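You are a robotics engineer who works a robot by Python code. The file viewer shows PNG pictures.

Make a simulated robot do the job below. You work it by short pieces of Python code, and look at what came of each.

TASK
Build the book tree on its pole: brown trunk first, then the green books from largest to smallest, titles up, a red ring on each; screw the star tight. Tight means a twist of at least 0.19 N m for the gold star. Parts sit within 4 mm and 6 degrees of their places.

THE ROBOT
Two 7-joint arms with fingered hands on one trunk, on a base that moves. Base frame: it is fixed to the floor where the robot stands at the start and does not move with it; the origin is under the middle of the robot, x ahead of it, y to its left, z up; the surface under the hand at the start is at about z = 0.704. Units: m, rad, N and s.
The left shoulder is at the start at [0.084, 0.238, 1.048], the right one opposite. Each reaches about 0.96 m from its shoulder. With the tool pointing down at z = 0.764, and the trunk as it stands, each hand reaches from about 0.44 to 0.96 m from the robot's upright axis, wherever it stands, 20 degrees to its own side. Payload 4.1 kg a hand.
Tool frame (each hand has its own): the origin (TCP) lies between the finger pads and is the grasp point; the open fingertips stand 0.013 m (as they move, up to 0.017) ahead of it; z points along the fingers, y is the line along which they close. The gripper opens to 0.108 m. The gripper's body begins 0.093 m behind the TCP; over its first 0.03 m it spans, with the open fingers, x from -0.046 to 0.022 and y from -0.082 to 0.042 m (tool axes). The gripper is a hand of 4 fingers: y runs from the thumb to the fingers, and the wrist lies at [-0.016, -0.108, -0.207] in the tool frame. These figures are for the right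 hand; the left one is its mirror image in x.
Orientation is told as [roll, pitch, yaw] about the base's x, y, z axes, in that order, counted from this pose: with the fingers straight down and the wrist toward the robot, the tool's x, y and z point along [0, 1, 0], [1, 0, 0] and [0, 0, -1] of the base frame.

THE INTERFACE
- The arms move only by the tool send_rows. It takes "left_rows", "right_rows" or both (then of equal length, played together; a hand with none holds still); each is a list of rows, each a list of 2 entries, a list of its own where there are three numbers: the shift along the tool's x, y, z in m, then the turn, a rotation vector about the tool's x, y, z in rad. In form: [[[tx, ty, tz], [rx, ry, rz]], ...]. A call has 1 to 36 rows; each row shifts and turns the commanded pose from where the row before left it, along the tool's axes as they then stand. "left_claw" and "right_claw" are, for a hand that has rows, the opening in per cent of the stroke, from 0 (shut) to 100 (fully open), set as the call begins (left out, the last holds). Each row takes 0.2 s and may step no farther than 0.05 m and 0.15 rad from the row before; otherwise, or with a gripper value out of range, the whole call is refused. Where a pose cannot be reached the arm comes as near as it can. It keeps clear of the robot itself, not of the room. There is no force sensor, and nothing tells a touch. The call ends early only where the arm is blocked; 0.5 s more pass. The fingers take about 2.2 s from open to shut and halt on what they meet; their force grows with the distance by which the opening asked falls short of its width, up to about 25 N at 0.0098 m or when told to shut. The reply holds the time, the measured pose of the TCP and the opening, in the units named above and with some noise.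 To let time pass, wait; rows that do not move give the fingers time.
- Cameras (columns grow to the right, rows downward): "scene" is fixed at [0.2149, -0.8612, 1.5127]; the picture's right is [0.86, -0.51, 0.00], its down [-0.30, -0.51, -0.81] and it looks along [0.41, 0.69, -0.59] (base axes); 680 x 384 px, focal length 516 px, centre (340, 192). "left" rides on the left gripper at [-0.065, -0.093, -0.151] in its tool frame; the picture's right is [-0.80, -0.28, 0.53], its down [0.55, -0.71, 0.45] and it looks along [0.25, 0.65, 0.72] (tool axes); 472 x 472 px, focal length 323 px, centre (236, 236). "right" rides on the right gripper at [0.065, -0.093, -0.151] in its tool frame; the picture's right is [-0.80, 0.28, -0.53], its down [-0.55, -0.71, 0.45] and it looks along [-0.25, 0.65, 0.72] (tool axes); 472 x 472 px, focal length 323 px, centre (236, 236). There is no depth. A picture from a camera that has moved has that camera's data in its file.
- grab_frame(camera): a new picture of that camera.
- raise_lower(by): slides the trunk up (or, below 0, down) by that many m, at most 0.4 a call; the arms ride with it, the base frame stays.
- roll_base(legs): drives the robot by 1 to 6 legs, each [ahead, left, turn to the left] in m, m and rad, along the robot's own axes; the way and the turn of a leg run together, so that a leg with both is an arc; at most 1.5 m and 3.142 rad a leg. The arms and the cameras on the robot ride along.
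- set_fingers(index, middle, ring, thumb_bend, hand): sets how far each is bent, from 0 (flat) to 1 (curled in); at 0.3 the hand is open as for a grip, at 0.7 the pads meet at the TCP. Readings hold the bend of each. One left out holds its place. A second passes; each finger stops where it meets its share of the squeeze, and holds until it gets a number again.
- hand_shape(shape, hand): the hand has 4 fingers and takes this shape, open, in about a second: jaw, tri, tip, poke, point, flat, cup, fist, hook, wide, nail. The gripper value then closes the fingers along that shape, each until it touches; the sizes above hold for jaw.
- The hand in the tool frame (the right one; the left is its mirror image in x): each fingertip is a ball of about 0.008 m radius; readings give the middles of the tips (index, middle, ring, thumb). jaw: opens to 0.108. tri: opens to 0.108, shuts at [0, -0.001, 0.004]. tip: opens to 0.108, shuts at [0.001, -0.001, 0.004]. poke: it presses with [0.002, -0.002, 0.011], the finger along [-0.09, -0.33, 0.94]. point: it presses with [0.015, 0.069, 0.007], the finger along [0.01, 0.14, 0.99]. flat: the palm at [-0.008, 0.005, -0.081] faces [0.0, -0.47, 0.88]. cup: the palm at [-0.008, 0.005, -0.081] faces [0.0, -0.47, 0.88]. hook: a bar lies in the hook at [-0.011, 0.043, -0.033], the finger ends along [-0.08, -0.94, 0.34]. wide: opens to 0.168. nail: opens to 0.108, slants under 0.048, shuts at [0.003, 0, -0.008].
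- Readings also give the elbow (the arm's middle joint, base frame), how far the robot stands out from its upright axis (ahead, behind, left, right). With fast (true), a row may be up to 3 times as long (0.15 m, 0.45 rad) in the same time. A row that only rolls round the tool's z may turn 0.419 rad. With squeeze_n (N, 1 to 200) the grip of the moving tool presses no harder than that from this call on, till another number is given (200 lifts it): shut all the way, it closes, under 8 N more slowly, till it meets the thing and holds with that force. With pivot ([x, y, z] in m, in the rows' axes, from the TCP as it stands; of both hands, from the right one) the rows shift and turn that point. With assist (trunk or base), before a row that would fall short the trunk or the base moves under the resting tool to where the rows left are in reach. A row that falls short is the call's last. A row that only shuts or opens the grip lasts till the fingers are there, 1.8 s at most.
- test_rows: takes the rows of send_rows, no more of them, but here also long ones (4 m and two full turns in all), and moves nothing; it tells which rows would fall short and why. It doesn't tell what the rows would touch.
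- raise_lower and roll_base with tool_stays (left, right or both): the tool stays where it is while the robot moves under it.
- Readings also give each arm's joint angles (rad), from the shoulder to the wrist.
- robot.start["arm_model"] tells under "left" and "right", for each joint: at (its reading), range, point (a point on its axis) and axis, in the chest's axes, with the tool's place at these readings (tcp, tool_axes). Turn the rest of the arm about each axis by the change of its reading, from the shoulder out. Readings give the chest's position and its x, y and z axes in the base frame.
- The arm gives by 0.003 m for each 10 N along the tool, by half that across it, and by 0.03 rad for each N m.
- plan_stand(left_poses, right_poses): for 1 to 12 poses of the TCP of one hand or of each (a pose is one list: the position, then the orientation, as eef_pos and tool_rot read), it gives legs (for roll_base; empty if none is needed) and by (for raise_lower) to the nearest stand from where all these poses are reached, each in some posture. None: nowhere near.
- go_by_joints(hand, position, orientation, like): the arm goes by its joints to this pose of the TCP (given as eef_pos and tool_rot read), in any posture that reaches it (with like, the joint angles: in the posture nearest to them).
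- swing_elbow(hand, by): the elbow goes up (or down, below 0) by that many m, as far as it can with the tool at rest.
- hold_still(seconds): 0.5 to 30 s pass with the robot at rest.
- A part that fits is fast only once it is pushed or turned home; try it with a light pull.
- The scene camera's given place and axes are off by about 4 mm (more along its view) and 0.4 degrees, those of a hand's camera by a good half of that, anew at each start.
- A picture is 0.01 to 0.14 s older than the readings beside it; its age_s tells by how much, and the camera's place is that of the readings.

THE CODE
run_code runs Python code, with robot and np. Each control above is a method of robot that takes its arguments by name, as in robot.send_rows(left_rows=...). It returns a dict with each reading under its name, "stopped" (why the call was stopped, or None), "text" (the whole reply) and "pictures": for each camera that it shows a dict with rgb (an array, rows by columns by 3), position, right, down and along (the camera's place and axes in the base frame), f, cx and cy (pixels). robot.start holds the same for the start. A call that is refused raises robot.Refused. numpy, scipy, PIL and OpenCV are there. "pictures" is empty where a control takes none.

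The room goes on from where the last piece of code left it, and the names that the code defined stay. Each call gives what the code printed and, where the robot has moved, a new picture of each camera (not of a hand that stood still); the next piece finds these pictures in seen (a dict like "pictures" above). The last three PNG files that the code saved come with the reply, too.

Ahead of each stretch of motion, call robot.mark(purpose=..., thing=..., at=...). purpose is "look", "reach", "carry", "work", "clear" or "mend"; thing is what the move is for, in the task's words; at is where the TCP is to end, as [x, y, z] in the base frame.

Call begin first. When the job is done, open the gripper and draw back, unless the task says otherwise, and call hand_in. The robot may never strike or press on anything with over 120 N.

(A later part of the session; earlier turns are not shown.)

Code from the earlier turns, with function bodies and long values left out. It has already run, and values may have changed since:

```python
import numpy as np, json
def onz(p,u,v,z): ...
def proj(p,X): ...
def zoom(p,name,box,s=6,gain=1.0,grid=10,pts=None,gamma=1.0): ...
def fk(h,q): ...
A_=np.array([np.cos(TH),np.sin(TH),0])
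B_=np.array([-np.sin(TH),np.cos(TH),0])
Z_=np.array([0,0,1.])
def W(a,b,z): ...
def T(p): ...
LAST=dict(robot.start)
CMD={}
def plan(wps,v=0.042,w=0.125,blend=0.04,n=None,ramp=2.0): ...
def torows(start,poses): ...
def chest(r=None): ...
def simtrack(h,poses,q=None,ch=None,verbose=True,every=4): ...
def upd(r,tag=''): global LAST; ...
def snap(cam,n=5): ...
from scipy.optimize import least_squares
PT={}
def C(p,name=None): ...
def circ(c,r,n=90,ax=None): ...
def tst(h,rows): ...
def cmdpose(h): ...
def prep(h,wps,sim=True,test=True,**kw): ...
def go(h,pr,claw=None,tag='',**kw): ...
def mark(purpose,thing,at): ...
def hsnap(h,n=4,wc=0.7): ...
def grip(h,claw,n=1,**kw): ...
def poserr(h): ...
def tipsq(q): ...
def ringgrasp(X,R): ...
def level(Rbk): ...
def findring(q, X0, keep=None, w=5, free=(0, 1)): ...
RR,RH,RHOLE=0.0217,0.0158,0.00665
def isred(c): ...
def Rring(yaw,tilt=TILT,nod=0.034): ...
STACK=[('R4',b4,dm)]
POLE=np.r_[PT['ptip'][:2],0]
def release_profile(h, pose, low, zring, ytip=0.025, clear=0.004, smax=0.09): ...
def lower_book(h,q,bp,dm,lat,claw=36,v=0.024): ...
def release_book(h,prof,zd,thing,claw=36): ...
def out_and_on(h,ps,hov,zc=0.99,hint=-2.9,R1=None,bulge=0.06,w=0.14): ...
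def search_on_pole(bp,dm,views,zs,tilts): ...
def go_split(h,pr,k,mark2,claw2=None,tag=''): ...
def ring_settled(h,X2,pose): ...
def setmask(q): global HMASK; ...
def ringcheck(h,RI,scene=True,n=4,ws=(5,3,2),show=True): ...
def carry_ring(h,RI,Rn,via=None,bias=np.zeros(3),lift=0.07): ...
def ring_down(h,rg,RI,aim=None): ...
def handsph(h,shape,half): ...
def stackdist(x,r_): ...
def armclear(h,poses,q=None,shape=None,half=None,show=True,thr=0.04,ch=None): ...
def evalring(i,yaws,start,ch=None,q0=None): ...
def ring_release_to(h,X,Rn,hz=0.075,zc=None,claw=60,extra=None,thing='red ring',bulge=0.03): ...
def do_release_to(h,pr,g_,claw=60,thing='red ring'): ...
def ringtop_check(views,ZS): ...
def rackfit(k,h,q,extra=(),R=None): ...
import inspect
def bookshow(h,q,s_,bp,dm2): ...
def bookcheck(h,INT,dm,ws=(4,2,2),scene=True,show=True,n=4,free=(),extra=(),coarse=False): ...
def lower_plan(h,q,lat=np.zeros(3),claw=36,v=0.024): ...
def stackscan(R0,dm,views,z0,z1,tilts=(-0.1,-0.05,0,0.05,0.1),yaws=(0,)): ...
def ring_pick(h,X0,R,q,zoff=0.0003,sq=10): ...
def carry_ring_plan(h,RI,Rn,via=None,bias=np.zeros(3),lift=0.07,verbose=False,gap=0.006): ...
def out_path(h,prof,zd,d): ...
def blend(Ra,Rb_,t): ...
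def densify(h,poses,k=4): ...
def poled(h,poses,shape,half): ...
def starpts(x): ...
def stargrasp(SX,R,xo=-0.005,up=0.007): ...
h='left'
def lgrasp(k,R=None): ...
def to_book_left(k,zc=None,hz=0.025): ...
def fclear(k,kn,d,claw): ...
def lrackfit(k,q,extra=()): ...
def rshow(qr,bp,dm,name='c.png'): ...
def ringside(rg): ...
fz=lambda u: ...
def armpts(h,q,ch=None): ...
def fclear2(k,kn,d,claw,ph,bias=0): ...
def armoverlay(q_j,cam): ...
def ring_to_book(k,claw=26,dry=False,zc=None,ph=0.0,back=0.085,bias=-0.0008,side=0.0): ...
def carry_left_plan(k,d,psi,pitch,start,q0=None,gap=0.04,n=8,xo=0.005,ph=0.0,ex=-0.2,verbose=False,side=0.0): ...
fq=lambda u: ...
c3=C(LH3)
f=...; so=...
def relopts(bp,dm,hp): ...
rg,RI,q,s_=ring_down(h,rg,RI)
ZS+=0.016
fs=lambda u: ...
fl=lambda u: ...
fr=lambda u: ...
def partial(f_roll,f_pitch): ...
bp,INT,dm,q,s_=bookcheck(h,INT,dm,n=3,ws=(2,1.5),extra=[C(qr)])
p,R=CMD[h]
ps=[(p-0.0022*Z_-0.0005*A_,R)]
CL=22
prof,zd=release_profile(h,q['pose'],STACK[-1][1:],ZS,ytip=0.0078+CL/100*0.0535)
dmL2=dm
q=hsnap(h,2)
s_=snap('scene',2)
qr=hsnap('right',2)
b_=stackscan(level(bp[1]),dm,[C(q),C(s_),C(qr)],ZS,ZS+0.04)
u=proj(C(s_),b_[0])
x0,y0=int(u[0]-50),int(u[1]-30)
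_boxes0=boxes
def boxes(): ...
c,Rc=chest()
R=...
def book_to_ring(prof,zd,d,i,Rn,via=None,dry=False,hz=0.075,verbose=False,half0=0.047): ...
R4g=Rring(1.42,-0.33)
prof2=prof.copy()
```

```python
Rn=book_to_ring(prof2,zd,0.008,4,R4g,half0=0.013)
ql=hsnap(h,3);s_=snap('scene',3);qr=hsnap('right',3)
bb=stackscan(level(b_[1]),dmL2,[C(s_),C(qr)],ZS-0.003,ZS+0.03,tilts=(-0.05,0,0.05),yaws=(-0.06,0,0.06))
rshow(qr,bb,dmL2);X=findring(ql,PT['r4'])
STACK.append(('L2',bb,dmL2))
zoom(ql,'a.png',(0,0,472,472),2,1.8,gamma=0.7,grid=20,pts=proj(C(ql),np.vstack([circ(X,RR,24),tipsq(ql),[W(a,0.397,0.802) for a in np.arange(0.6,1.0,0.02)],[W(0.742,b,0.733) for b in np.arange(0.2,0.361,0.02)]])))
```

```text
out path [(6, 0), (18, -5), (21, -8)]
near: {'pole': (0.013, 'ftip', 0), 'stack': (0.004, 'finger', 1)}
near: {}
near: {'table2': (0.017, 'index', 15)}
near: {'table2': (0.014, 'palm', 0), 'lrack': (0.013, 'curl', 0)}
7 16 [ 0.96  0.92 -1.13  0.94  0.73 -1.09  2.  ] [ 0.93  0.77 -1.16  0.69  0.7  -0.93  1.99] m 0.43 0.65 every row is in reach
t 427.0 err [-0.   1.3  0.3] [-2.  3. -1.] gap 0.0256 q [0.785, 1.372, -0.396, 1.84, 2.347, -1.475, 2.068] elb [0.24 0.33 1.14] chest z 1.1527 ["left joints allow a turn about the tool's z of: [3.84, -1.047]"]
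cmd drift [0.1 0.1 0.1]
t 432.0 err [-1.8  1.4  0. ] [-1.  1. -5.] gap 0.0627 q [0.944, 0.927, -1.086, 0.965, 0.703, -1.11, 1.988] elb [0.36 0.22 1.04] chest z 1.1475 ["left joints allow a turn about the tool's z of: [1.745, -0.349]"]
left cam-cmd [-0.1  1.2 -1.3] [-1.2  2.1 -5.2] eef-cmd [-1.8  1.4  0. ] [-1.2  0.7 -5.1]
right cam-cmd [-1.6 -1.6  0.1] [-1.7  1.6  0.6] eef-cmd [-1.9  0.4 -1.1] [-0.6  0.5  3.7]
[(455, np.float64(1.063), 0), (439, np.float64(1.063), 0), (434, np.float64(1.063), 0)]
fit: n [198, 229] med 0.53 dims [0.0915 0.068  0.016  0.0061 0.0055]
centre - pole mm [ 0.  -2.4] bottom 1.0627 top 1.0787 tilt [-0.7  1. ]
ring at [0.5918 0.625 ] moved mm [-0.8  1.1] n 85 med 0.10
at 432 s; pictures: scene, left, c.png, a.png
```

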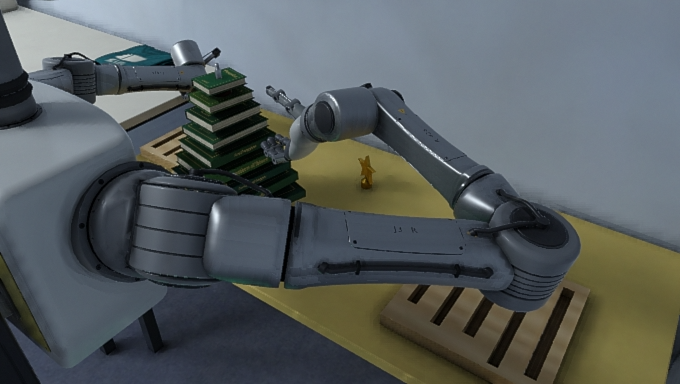

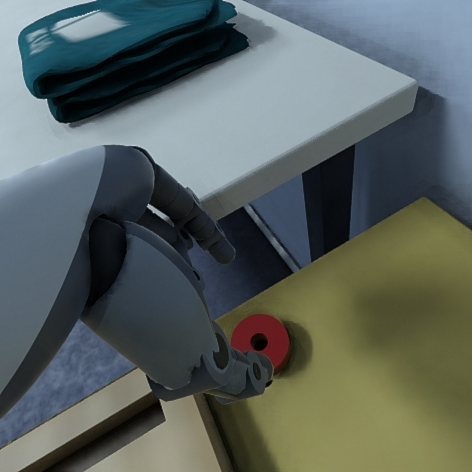

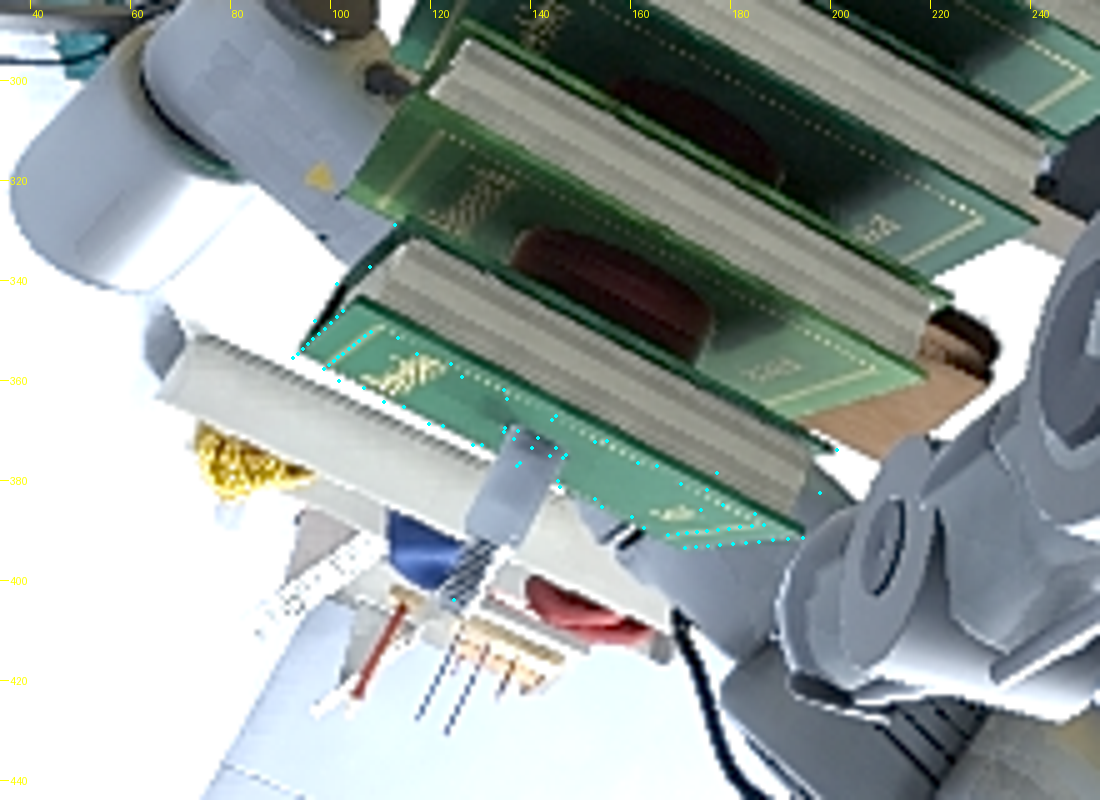

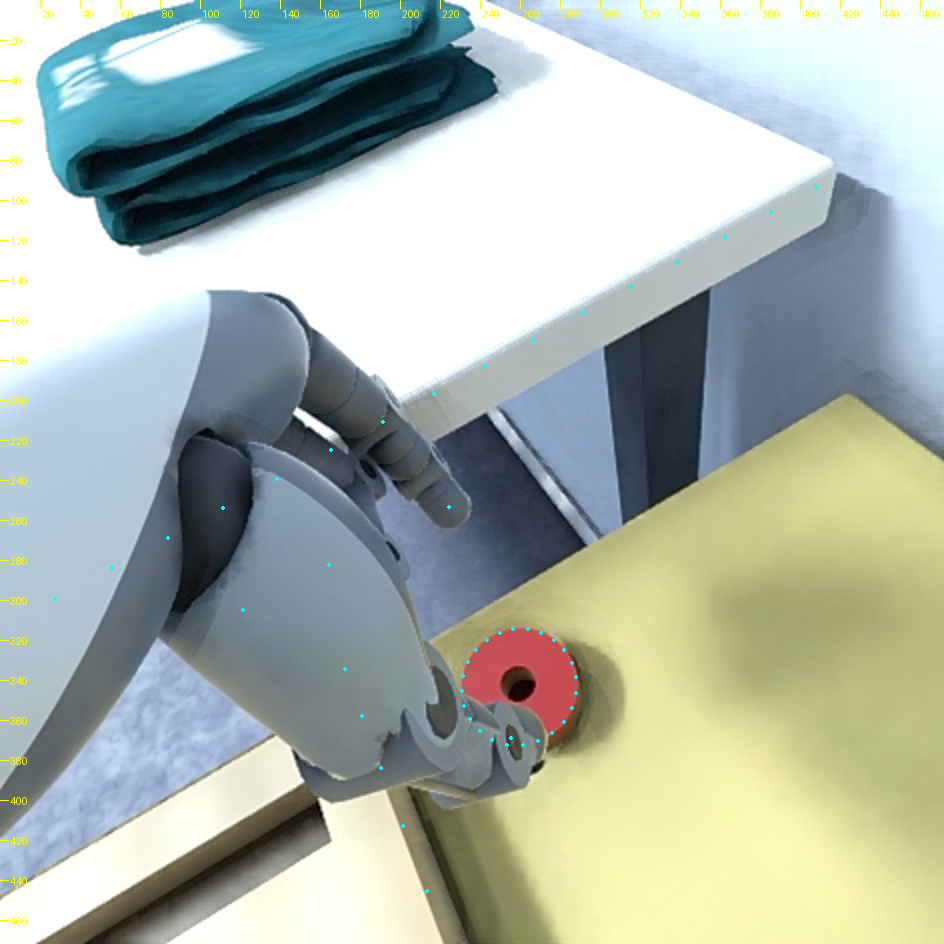

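```python
ZS=1.0772
def ring_pick(h,X0,R,q,zoff=0.0003,sq=10):
    X=findring(q,X0)
    if X is None or np.linalg.norm((X-X0)[:2])>0.004: print('CHECK');return None
    X=(2*X+np.r_[X0[:2],0.7182])/3;err=q['pose'][0]-CMD[h][0]
    g_=ringgrasp(X,R)-0.7*err+zoff*Z_;mark('reach','red ring',g_)
    go(h,prep(h,[(g_,R)],v=0.02,ramp=2,sim=False,test=False),tag='at ring')
    q2=hsnap(h,2);print('tips z',tipsq(q2)[[0,3],2]);X2=findring(q2,X)
    if poserr(h)>0.004 or X2 is None or np.linalg.norm(X2-X)>0.004: 
        print('CHECK');return None
    r=grip(h,0,n=8,squeeze_n=sq);print(r[h+'_fingertips'])
    if r[h+'_finger_gap']>0.038:
        upd(robot.hold_still(seconds=0.6));print('gap',LAST[h+'_finger_gap'])
    q3=hsnap(h,3);X3=findring(q3,X2,w=7);hp=q3['pose'];RI=(hp[1].T@(X3-hp[0]),hp[1].T@Z_);print('in tool',RI[0])
    zoom(q3,'a.png',(170,230,320,400),4.5,1.8,gamma=0.7,grid=20,pts=proj(C(q3),np.vstack([circ(X3,RR,24),tipsq(q3)])))
    return RI
RI=ring_pick(h,PT['r4'],Rn,ql,zoff=0.0005)
Rr2=Rring(-0.55,-0.33)
if RI is not None: pr=carry_ring_plan(h,RI,Rr2,verbose=True,lift=0.11)
```

```text
ring at [0.5918 0.625 ] moved mm [-0.8  1.1] n 85 med 0.10
t 433.6 err [1.1 0.1 0.3] [-1.  4. -6.] gap 0.063 q [0.911, 0.78, -1.11, 0.719, 0.668, -0.951, 1.976] elb [0.37 0.18 1.01] chest z 1.1475 ["left joints allow a turn about the tool's z of: [1.396, -0.175]"]
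left cam-cmd [ 2.3  0.1 -1.6] [-0.4  3.2 -5.5] eef-cmd [1.1 0.1 0.3] [-1.1  3.9 -6.3]
tips z [0.7129 0.7153]
ring at [0.592  0.6251] moved mm [-0.   0.5] n 91 med 0.18
t 436.7 err [1.2 0.2 0. ] [-0.  1. -4.] gap 0.0077 q [0.911, 0.78, -1.11, 0.719, 0.668, -0.951, 1.977] elb [0.37 0.18 1.01] chest z 1.1475 ["left joints allow a turn about the tool's z of: [1.396, -0.175]"]
[[-0.0012, 0.0114, 0.005], [0.0087, -0.0035, -0.0507], [0.0268, -0.0074, -0.0598], [0.0001, -0.0168, 0.0029]]
left cam-cmd [ 2.5  0.1 -2.2] [-1.1  2.9 -4.9] eef-cmd [1.2 0.2 0. ] [-0.3  1.  -4.1]
ring not found
Traceback (most recent call last):
  File "code191", line 17, in <module>
    RI=ring_pick(h,PT['r4'],Rn,ql,zoff=0.0005)
  File "code191", line 14, in ring_pick
    q3=hsnap(h,3);X3=findring(q3,X2,w=7);hp=q3['pose'];RI=(hp[1].T@(X3-hp[0]),hp[1].T@Z_);print('in tool',RI[0])
                                                                    ~~^~~~~~
TypeError: unsupported operand type(s) for -: 'NoneType' and 'float'
at 437 s; pictures: scene, left
```

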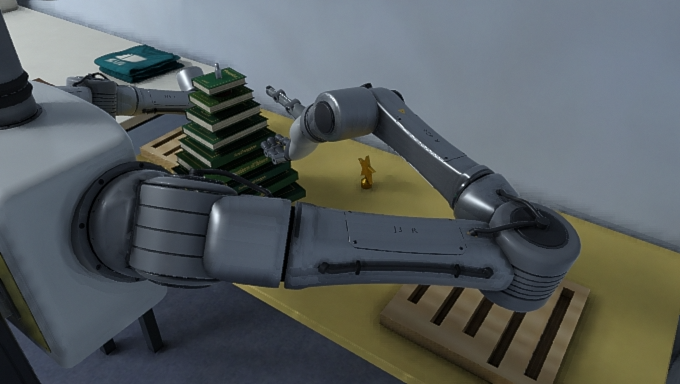

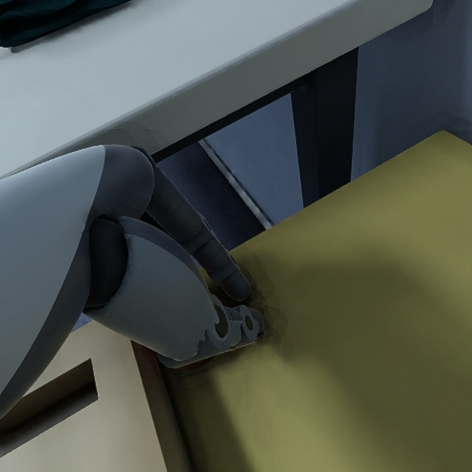

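```python
q3=hsnap(h,6);qr=hsnap('right',4)
zoom(q3,'a.png',(100,250,300,420),5.5,3.0,gamma=0.6,grid=20)
cr=C(qr);u=proj(cr,PT['r4']);x0,y0=int(u[0]-45),int(u[1]-40)
zoom(qr,'c.png',(x0,y0,x0+100,y0+80),10,2.0,gamma=0.7,grid=20,pts=proj(cr,circ(np.r_[PT['r4'][:2],0.7182],RR,24)))
print(LAST['left_finger_gap'],LAST['left_fingertips'],[T(x).round(4) for x in tipsq(q3)])
```

```text
left cam-cmd [ 2.5  0.1 -2.2] [-1.1  2.9 -4.9] eef-cmd [1.2 0.2 0. ] [-0.3  1.  -4.1]
right cam-cmd [-1.6 -1.7  0.1] [-1.7  1.6  0.7] eef-cmd [-2.   0.2 -1.1] [-2.6  0.3 -0.3]
0.0077 [[-0.0012, 0.0114, 0.005], [0.0087, -0.0035, -0.0507], [0.0268, -0.0074, -0.0598], [0.0001, -0.0168, 0.0029]] [array([0.8033, 0.3351, 0.7131]), array([0.7743, 0.3263, 0.7632]), array([0.7539, 0.3256, 0.7661]), array([0.7971, 0.3076, 0.7157])]
at 437 s; pictures: a.png, c.png
```

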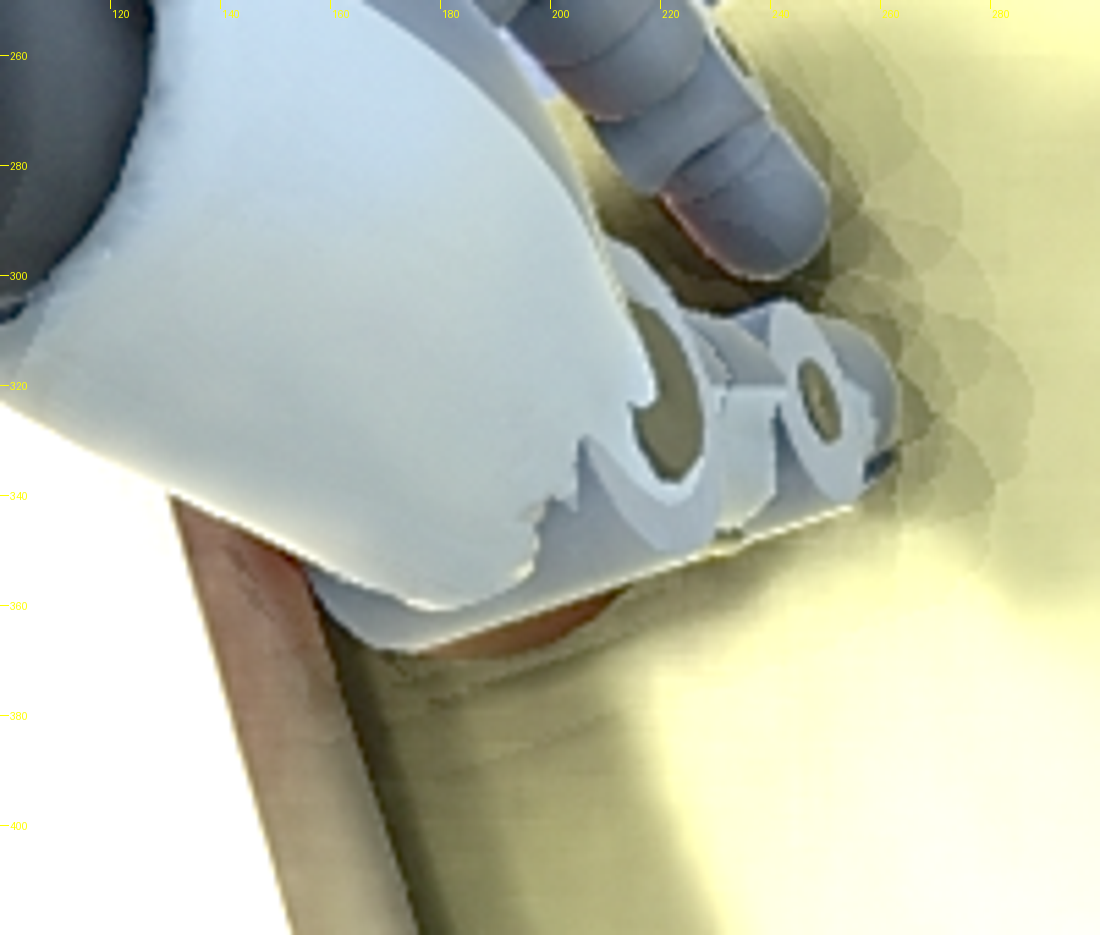

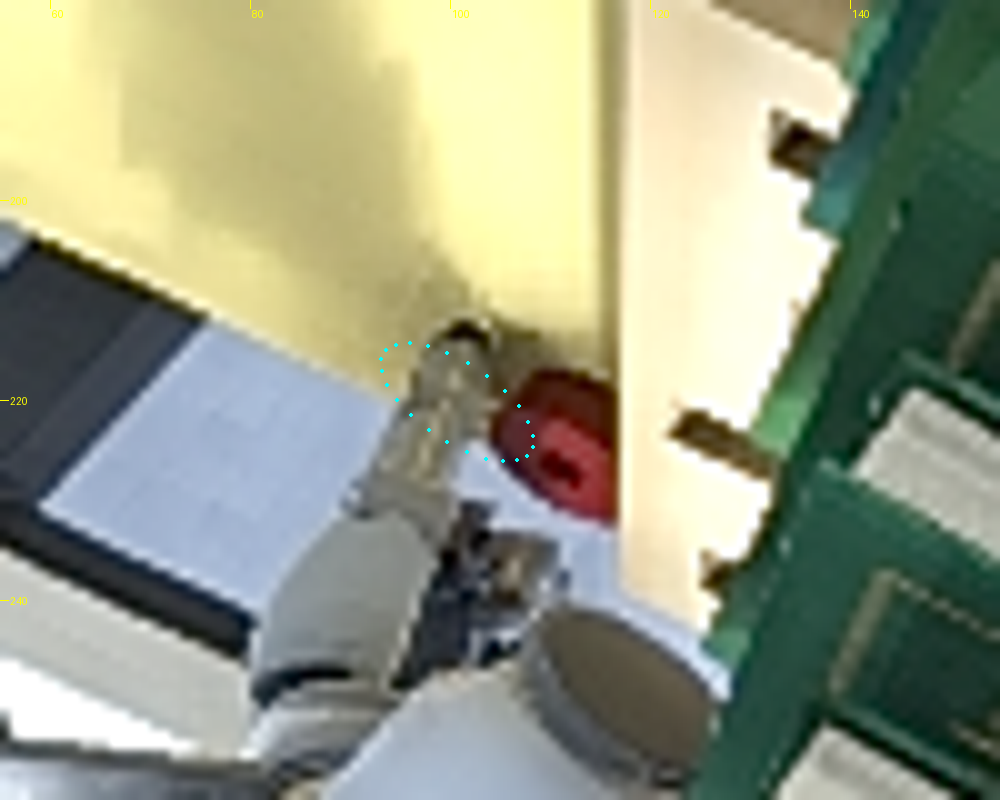

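```python
Xh=onz(cr,np.array([x0+55.7,y0+46.8]),0.7182);print('right cam hole',T(Xh))
c3=C(q3);arc=np.array([(430,657),(480,660),(530,651),(580,628),(625,592)])/5.5+[100,250]
def f(x):
    P=proj(c3,circ(np.r_[x,0.7024],RR,720));d=[np.linalg.norm(P-a,axis=1).min() for a in arc]
    return np.r_[d,(proj(cr,np.r_[x,0.7182])-[x0+55.7,y0+46.8])*1.0]
so=least_squares(f,Xh[:2],x_scale=0.001,diff_step=1e-3);X4=np.r_[so.x,0.7182];print(T(X4),so.fun.round(1))
# rack edge from the left picture
print([T(onz(c3,np.array(u)/5.5+[100,250],0.733)).round(4) for u in[(172,500),(292,930)]],[T(onz(c3,np.array(u)/5.5+[100,250],0.7024)).round(4) for u in[(335,660),(420,930)]])
c,Rc=chest()
for dz in(0,-0.08):
 for tilt in(0,-0.1,-0.18,-0.25):
  for yaw in(1.35,1.5):
    R=Rring(yaw,tilt);g_=ringgrasp(X4,R);ch=(c+dz*Z_,Rc)
    qg,_,m=simtrack(h,[(g_,R),(g_,R)],ch=ch,verbose=False);err=np.linalg.norm(ch[0]+Rc@fk(h,qg)[0]-g_)
    b_2,_=armclear(h,[(g_,R)],q=qg,shape='tip',half=0.030,show=False,ch=ch)
    print(dz,tilt,yaw,qg.round(2),'err %.3f'%err,b_2)
```

```text
Traceback (most recent call last):
  File "code193", line 1, in <module>
    Xh=onz(cr,np.array([x0+55.7,y0+46.8]),0.7182);print('right cam hole',T(Xh))
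TypeError: onz() missing 1 required positional argument: 'z'
at 437 s; pictures: none, as the robot has not moved
```

```python
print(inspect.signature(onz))
OZ=lambda c,u,z:onz(c,u[0],u[1],z)
Xh=OZ(cr,np.array([x0+55.7,y0+46.8]),0.7182);print('right cam hole',T(Xh))
c3=C(q3);arc=np.array([(430,657),(480,660),(530,651),(580,628),(625,592)])/5.5+[100,250]
def f(x):
    P=proj(c3,circ(np.r_[x,0.7024],RR,1440));d=[np.linalg.norm(P-a,axis=1).min() for a in arc]
    return np.r_[d,(proj(cr,np.r_[x,0.7182])-[x0+55.7,y0+46.8])*1.0]
so=least_squares(f,Xh[:2],x_scale=0.001,diff_step=1e-3);X4=np.r_[so.x,0.7182];print(T(X4),so.fun.round(1))
print([T(OZ(c3,np.array(u)/5.5+[100,250],0.733)).round(4) for u in[(172,500),(292,930)]],[T(OZ(c3,np.array(u)/5.5+[100,250],0.7024)).round(4) for u in[(335,660),(420,930)]])
c,Rc=chest()
for dz in(0,-0.08):
 for tilt in(0,-0.1,-0.18,-0.25):
  for yaw in(1.35,1.5):
    R=Rring(yaw,tilt);g_=ringgrasp(X4,R);ch=(c+dz*Z_,Rc)
    qg,_,m=simtrack(h,[(g_,R),(g_,R)],ch=ch,verbose=False);err=np.linalg.norm(ch[0]+Rc@fk(h,qg)[0]-g_)
    b_2,_=armclear(h,[(g_,R)],q=qg,shape='tip',half=0.030,show=False,ch=ch)
    print(dz,tilt,yaw,qg.round(2),'err %.3f'%err,b_2)
```

```text
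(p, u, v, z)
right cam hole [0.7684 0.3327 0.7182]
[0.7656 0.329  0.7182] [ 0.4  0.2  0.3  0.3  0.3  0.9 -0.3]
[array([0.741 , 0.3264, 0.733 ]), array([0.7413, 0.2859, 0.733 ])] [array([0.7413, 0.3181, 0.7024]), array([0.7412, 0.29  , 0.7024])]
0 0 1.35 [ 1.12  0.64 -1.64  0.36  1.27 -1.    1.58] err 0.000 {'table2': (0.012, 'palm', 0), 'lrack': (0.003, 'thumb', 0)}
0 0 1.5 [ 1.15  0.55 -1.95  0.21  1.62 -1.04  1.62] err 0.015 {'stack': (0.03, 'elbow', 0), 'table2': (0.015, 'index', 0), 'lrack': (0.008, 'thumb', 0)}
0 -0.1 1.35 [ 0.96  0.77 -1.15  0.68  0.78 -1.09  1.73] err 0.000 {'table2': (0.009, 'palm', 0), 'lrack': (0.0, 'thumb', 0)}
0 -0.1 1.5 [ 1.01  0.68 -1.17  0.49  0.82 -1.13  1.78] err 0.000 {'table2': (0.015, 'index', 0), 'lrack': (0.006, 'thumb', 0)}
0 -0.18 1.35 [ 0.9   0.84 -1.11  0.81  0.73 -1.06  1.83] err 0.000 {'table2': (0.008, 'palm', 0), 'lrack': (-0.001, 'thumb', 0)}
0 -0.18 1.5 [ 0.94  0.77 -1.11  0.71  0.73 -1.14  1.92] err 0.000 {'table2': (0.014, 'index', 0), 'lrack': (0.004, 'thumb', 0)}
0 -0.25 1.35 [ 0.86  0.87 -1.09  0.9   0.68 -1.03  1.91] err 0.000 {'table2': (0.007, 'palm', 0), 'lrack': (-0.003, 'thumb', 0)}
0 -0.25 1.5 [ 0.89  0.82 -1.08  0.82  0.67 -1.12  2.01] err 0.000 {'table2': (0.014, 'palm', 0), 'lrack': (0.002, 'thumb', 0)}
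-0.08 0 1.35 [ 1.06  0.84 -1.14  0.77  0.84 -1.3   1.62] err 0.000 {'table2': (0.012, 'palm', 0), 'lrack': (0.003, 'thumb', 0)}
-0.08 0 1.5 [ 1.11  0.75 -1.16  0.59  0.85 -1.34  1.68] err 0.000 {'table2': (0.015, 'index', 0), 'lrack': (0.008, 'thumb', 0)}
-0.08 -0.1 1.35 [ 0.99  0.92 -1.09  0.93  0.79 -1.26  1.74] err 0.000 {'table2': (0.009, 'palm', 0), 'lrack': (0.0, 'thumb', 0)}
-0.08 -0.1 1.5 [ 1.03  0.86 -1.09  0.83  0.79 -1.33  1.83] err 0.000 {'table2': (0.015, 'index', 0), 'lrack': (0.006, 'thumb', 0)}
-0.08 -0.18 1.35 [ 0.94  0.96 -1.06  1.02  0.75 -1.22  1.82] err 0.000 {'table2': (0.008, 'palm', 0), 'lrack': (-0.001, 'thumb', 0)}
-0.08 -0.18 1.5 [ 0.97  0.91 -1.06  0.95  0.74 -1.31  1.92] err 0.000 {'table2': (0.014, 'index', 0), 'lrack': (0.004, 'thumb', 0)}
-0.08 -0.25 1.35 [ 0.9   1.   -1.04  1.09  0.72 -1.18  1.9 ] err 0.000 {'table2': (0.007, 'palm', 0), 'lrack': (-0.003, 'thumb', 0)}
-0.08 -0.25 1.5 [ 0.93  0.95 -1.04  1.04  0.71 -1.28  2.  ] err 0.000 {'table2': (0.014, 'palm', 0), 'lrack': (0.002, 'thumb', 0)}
at 437 s; pictures: none, as the robot has not moved
```

```python
Rn=Rring(1.56,-0.15);X4=np.r_[X4[:2]+0.001*B_[:2],0.7182];g_=ringgrasp(X4,Rn)+0.001*A_;hov=g_+0.028*Z_;p,R=CMD[h]
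ps=plan([(p,R),(p+0.022*Z_,blend(R,Rn,0.3)),(hov+0.003*Z_+0.012*A_,blend(R,Rn,0.8)),(hov,Rn)],v=0.011,w=0.08,blend=0.008,ramp=1.5);rows=torows(CMD[h],ps)
qe,_,m=simtrack(h,ps+[(g_,Rn)],verbose=False);print(len(ps),qe.round(2),m);armclear(h,ps,shape='tip',half=0.031);armclear(h,[(g_,Rn)],q=qe,shape='tip',half=0.031)
tx=tst(h,torows(CMD[h],ps+[(g_,Rn)]))['text'].split('\n')[0];print(tx);assert tx.startswith('every')
mark('mend','red ring',g_)
r=go(h,(ps,rows),claw=56,tag='over ring again')
ql=hsnap(h,4);X=findring(ql,X4,w=7);print(T(X),[T(x).round(4) for x in tipsq(ql)])
zoom(ql,'a.png',(130,200,330,420),4.5,2.2,gamma=0.7,grid=20,pts=proj(C(ql),np.vstack([circ(X,RR,24),tipsq(ql)])))
```

```text
6 [ 0.99  0.7  -1.12  0.55  0.76 -1.15  1.88] 0.5109398113584792
near: {'table2': (0.013, 'index', 5), 'lrack': (0.016, 'curl', 0)}
near: {'table2': (0.013, 'index', 0), 'lrack': (0.005, 'curl', 0)}
every row is in reach
t 438.6 err [ 1.8 -0.4 -0.3] [-3.  3. -2.] gap 0.0595 q [0.988, 0.787, -1.134, 0.721, 0.775, -1.23, 1.927] elb [0.39 0.18 1.03] chest z 1.1473 ["left joints allow a turn about the tool's z of: [1.396, -0.175]"]
left cam-cmd [ 2.1 -0.1 -1. ] [-2.8  3.7 -1.1] eef-cmd [ 1.8 -0.4 -0.3] [-2.5  3.3 -2.3]
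ring at [0.5622 0.6152] moved mm [ 0.2 -0.6] n 102 med 0.13
[0.7656 0.3294 0.7182] [array([0.7706, 0.367 , 0.7398]), array([0.7533, 0.3278, 0.7942]), array([0.7341, 0.3244, 0.8007]), array([0.7657, 0.2911, 0.7431])]
at 439 s; pictures: scene, left, a.png
```

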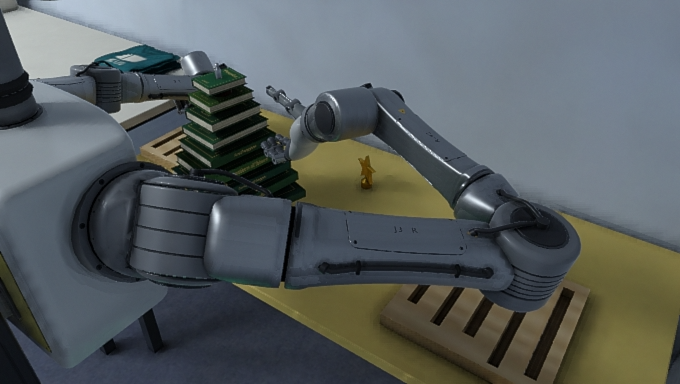

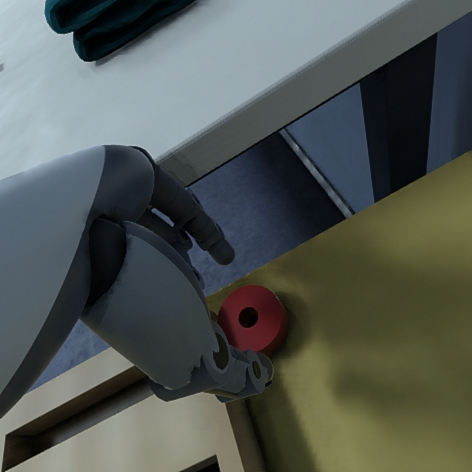

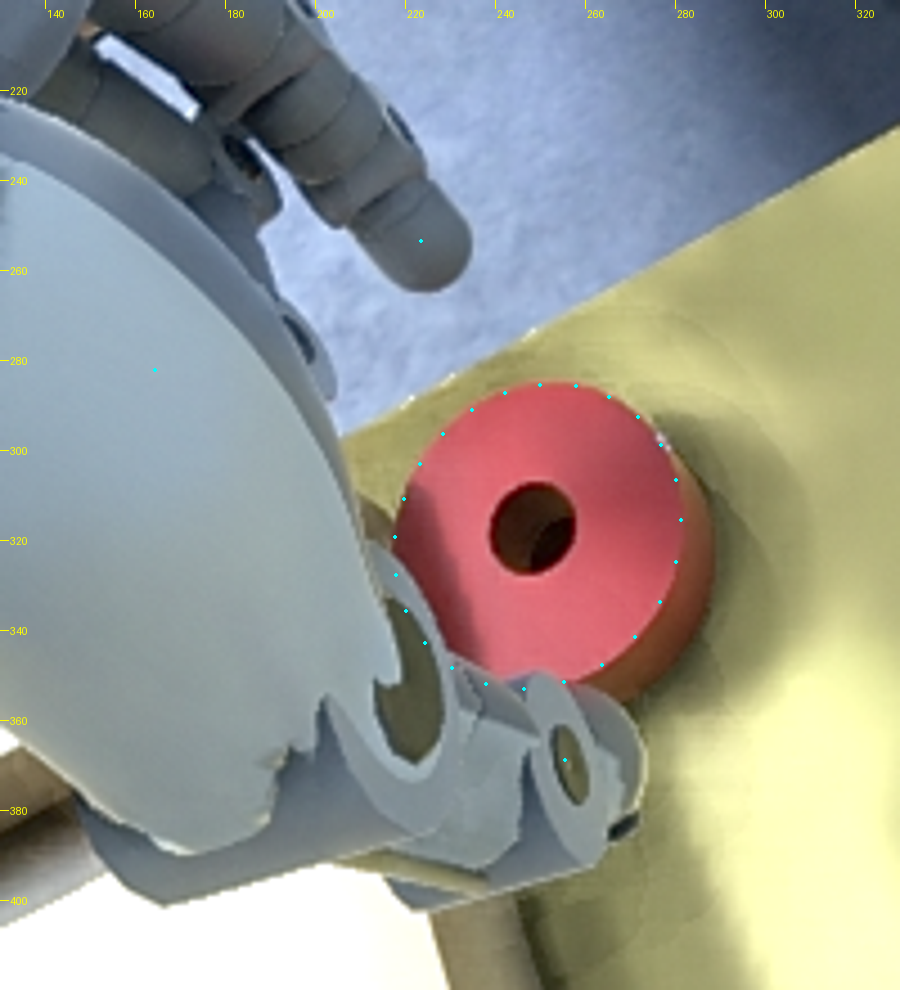

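```python
Rn=Rring(1.56,-0.15,nod=0.02);hp=ql['pose'];errp=hp[0]-CMD[h][0];dRr=hp[1]@CMD[h][1].T
ti,tt=np.array([-0.0008,0.0265,0.0043]),np.array([0.0027,-0.0275,0.003])
Rt=dRr@Rn;mid=Rt@(ti+tt)/2;g_=np.r_[X[:2]+0.0004*A_[:2]-0.0008*B_[:2]*-1,0.7134]-mid-errp
print('pred tips',T(g_+errp+Rt@ti).round(4),T(g_+errp+Rt@tt).round(4),'ring',T(X));armclear(h,[(g_,Rn)],shape='tip',half=0.031)
ps=plan([CMD[h],(g_+0.012*Z_,Rn),(g_,Rn)],v=0.01,ramp=1.3,blend=0.004);r=go(h,(ps,torows(CMD[h],ps)),tag='at ring')
q2=hsnap(h,3);X2=findring(q2,X);hp=q2['pose'];print('closed tips would be',T(hp[0]+hp[1]@ti).round(4),T(hp[0]+hp[1]@tt).round(4),'ring',T(X2))
zoom(q2,'a.png',(130,200,330,420),4.5,2.2,gamma=0.7,grid=20,pts=proj(C(q2),np.vstack([circ(X2,RR,24),tipsq(q2)])))
```

```text
pred tips [0.7681 0.3571 0.7124] [0.7638 0.3032 0.7144] ring [0.7656 0.3294 0.7182]
near: {'table2': (0.012, 'index', 0), 'lrack': (0.004, 'thumb', 0)}
t 439.9 err [1.5 1.1 0.2] [-4.  2. -1.] gap 0.0595 q [0.972, 0.733, -1.15, 0.625, 0.761, -1.166, 1.923] elb [0.39 0.16 1.01] chest z 1.1473 ["left joints allow a turn about the tool's z of: [1.396, 0.0]"]
left cam-cmd [1.9 0.7 0. ] [-5.7  3.  -0.6] eef-cmd [1.5 1.1 0.2] [-4.4  2.5 -1.2]
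ring at [0.5625 0.6161] moved mm [0.3 0.9] n 107 med 0.17
closed tips would be [0.7683 0.358  0.7129] [0.764  0.3041 0.715 ] ring [0.7662 0.3301 0.7182]
at 440 s; pictures: scene, left, a.png
```

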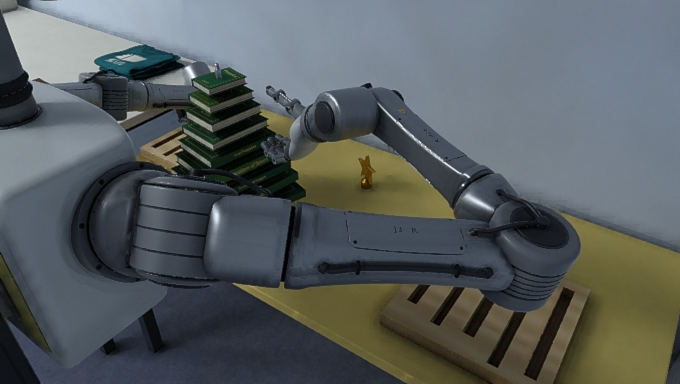

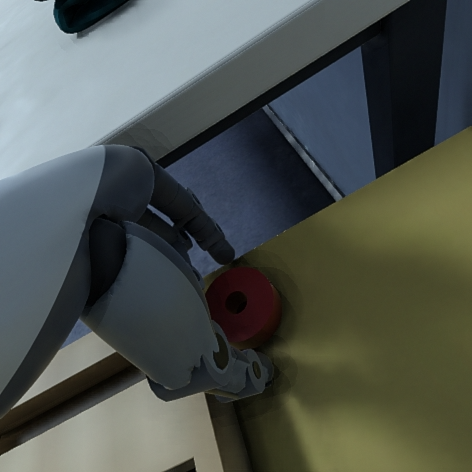

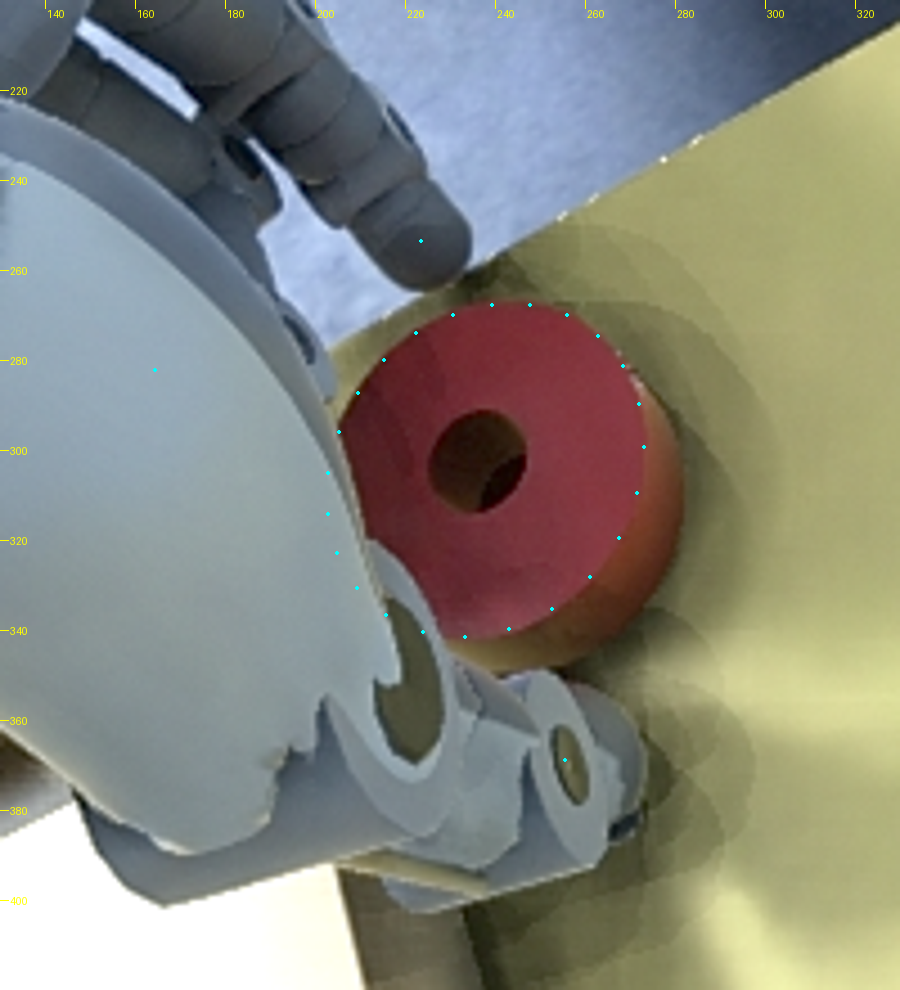

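```python
h='left'
mark('mend','red ring',CMD[h][0])
grip('left',0,n=8,squeeze_n=10)
print(LAST.get('text','')[:1500] if isinstance(LAST,dict) else LAST)
q3=hsnap('left',3)
print(q3.keys())
```

```text
t 443.2 err [ 1.8  0.7 -0.2] [-4.  2. -1.] gap 0.0411 q [0.972, 0.731, -1.152, 0.62, 0.761, -1.164, 1.923] elb [0.39 0.16 1.01] chest z 1.1473 ["left joints allow a turn about the tool's z of: [1.396, 0.0]"]
time_s: 443.2
left_eef_pos: [0.5627, 0.6177, 0.7174]
left_tool_rot: [-0.146, 0.023, 1.983]
left_finger_gap: 0.0411
left_shape: tip
left_bend: [0.49, 0.98, 1.0, 0.61]
left_fingertips: [[0.0, 0.0347, 0.0038], [0.0093, -0.0041, -0.0598], [0.0266, -0.0072, -0.0668], [-0.0005, -0.0161, 0.0014]]
left_joint angles: [0.972, 0.731, -1.152, 0.62, 0.761, -1.164, 1.923]
left_elbow: [0.2918, 0.3044, 1.0106]
right_eef_pos: [0.5521, -0.0464, 1.0554]
right_tool_rot: [3.079, 1.502, 1.691]
right_finger_gap: 0.0942
right_shape: jaw
right_bend: [0.35, 0.36, 0.36, 0.35]
right_fingertips: [[0.0093, 0.0544, 0.0047], [-0.0106, 0.0547, 0.0038], [-0.0277, 0.0541, -0.0004], [-0.0058, -0.0538, 0.0032]]
right_joint angles: [0.955, 1.105, -0.843, 2.187, -1.534, 0.738, -0.173]
right_elbow: [0.6263, -0.586, 1.0921]
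left joints allow a turn about the tool's z of: [1.396, 0.0]
trunk travel left (down, up): [-0.651, 0.289]
robot x, y, heading: [0.1095, -0.2408, 0.426]
stands out: [0.824, 0.289, 0.653, 0.601]
chest position: [0.112, -0.2373, 1.1473]
chest axes: [[0.9111, 0.4122, -0.0045], [-0.4122, 0.9111, -0.0008], [0.0037, 0.0026, 1.0]]
left cam-cmd [ 1.1 -0.2 -2.1] [-3.8  2.1  1.1] eef-cmd [ 1.8  0.7 -0.2] [-4.4  2.5 -1.2]
dict_keys(['position', 'right', 'down', 'along', 'f', 'cx', 'cy', 'age_s', 'rgb', 'rgbf', 'cam', 'state', 'raw', 'pose'])
at 443 s; pictures: scene, left
```

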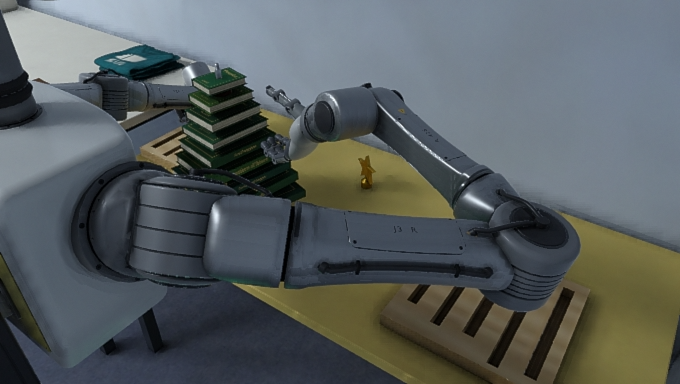

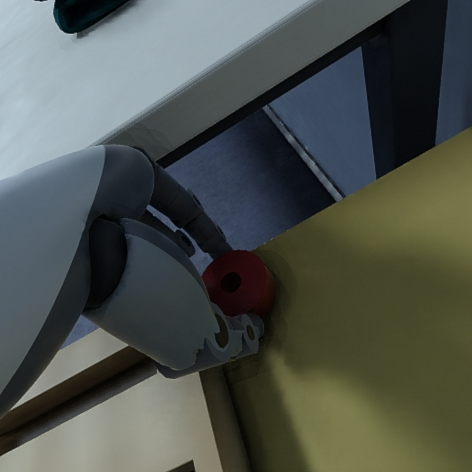

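```python
upd(robot.hold_still(seconds=0.7))
print(LAST['left_finger_gap'],LAST['left_fingertips'],LAST['left_bend'])
q3=hsnap('left',3)
X3=findring(q3,X2,w=7)
hp=q3['pose']
print('X2',T(X2),'X3',T(X3))
RI=(hp[1].T@(X3-hp[0]),hp[1].T@Z_)
print(RI)
```

```text
0.0412 [[0.0, 0.0347, 0.0038], [0.009, -0.0007, -0.0646], [0.0272, -0.0047, -0.0709], [-0.0005, -0.0161, 0.0014]] [0.49, 1.0, 1.0, 0.61]
left cam-cmd [ 1.1 -0.2 -2.1] [-3.6  2.2  1. ] eef-cmd [ 1.8  0.7 -0.2] [-1.1  5.  -1.2]
ring at [0.5585 0.6273] moved mm [-4.  11.2] n 53 med 0.11
X2 [0.7662 0.3301 0.7182] X3 [0.7672 0.3419 0.7182]
(array([-0.0011,  0.0107, -0.0015]), array([-0.1452, -0.0207, -0.9892]))
at 444 s; pictures: scene
```

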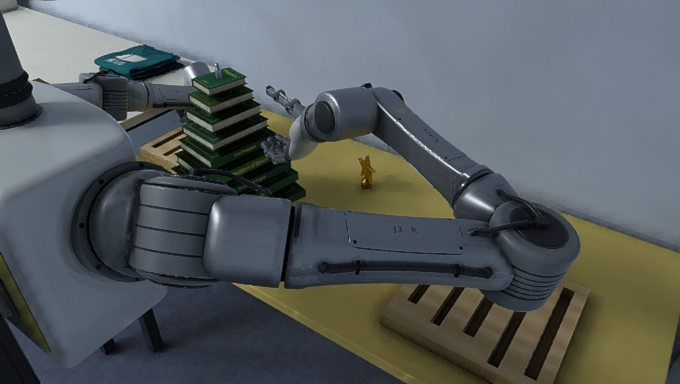

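```python
import inspect
tp=[hp[0]+hp[1]@np.array(t) for t in LAST['left_fingertips']]
print([np.round(T(t),4) for t in tp])
pts=[proj(C(q3),t) for t in (tp[0],tp[3])]
print(pts)
zoom(q3,'z1.png',(160,200,320,360),5,2.2,gamma=0.8)
```

```text
[array([0.7671, 0.3658, 0.7123]), array([0.7479, 0.332 , 0.7794]), array([0.729 , 0.3283, 0.783 ]), array([0.7667, 0.3151, 0.7158])]
[array([224.3119, 257.1631]), array([247.176, 325.33 ])]
at 444 s; pictures: z1.png
```

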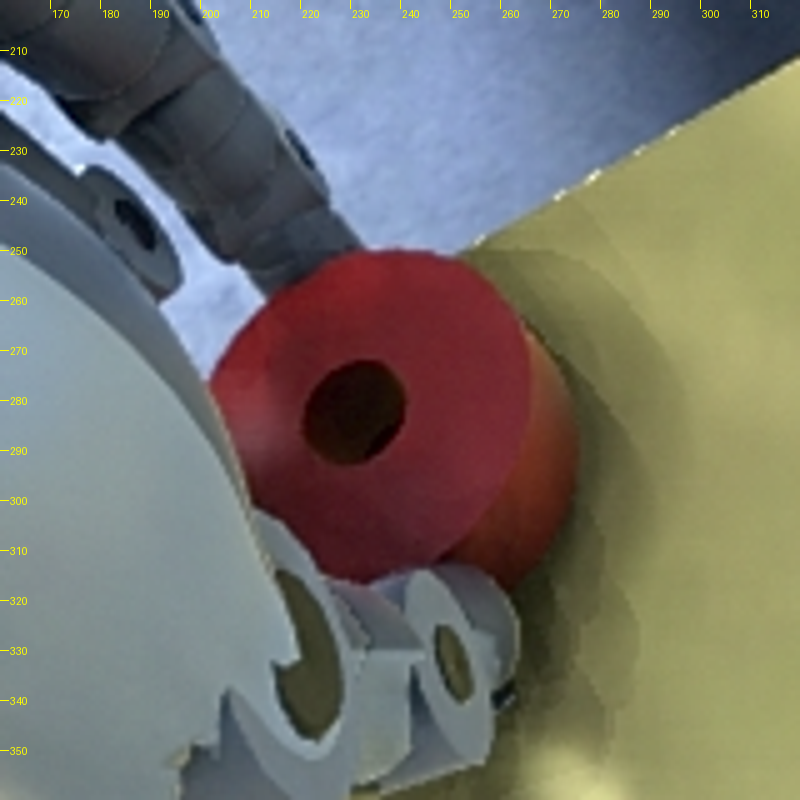

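```python
print('edge',[np.round(T(OZ(C(q3),uv,0.7024)),4) for uv in ((256,249),(320,211))])
p0,R0=CMD[h]
mark('carry','red ring',np.array([POLE[0],POLE[1],ZS+0.016]))
poses=[(p0+Z_*d,R0) for d in (0.002,0.005,0.009,0.012)]
rows=torows(CMD[h],poses)
go(h,(poses,rows))
print(LAST['left_finger_gap'],LAST['left_fingertips'],LAST['left_bend'])
q4=hsnap('left',3)
zoom(q4,'z1.png',(160,200,320,360),5,2.2,gamma=0.8)
```

```text
edge [array([0.7869, 0.3665, 0.7024]), array([0.8351, 0.3683, 0.7024])]
t 445.4 err [ 2.  -0.8  0.1] [-4.  5. -1.] gap 0.0403 q [0.972, 0.761, -1.134, 0.682, 0.752, -1.201, 1.932] elb [0.39 0.17 1.01] chest z 1.1473 ["left joints allow a turn about the tool's z of: [1.396, 0.0]"]
0.0403 [[0.0, 0.0338, 0.004], [0.009, -0.0007, -0.0646], [0.0272, -0.0047, -0.0709], [0.0002, -0.0182, 0.0022]] [0.5, 1.0, 1.0, 0.61]
left cam-cmd [ 2.2 -1.6 -1.2] [-6.4  2.5 -0.3] eef-cmd [ 2.  -0.8  0.1] [-4.2  4.7 -1.2]
at 445 s; pictures: scene, left, z1.png
```

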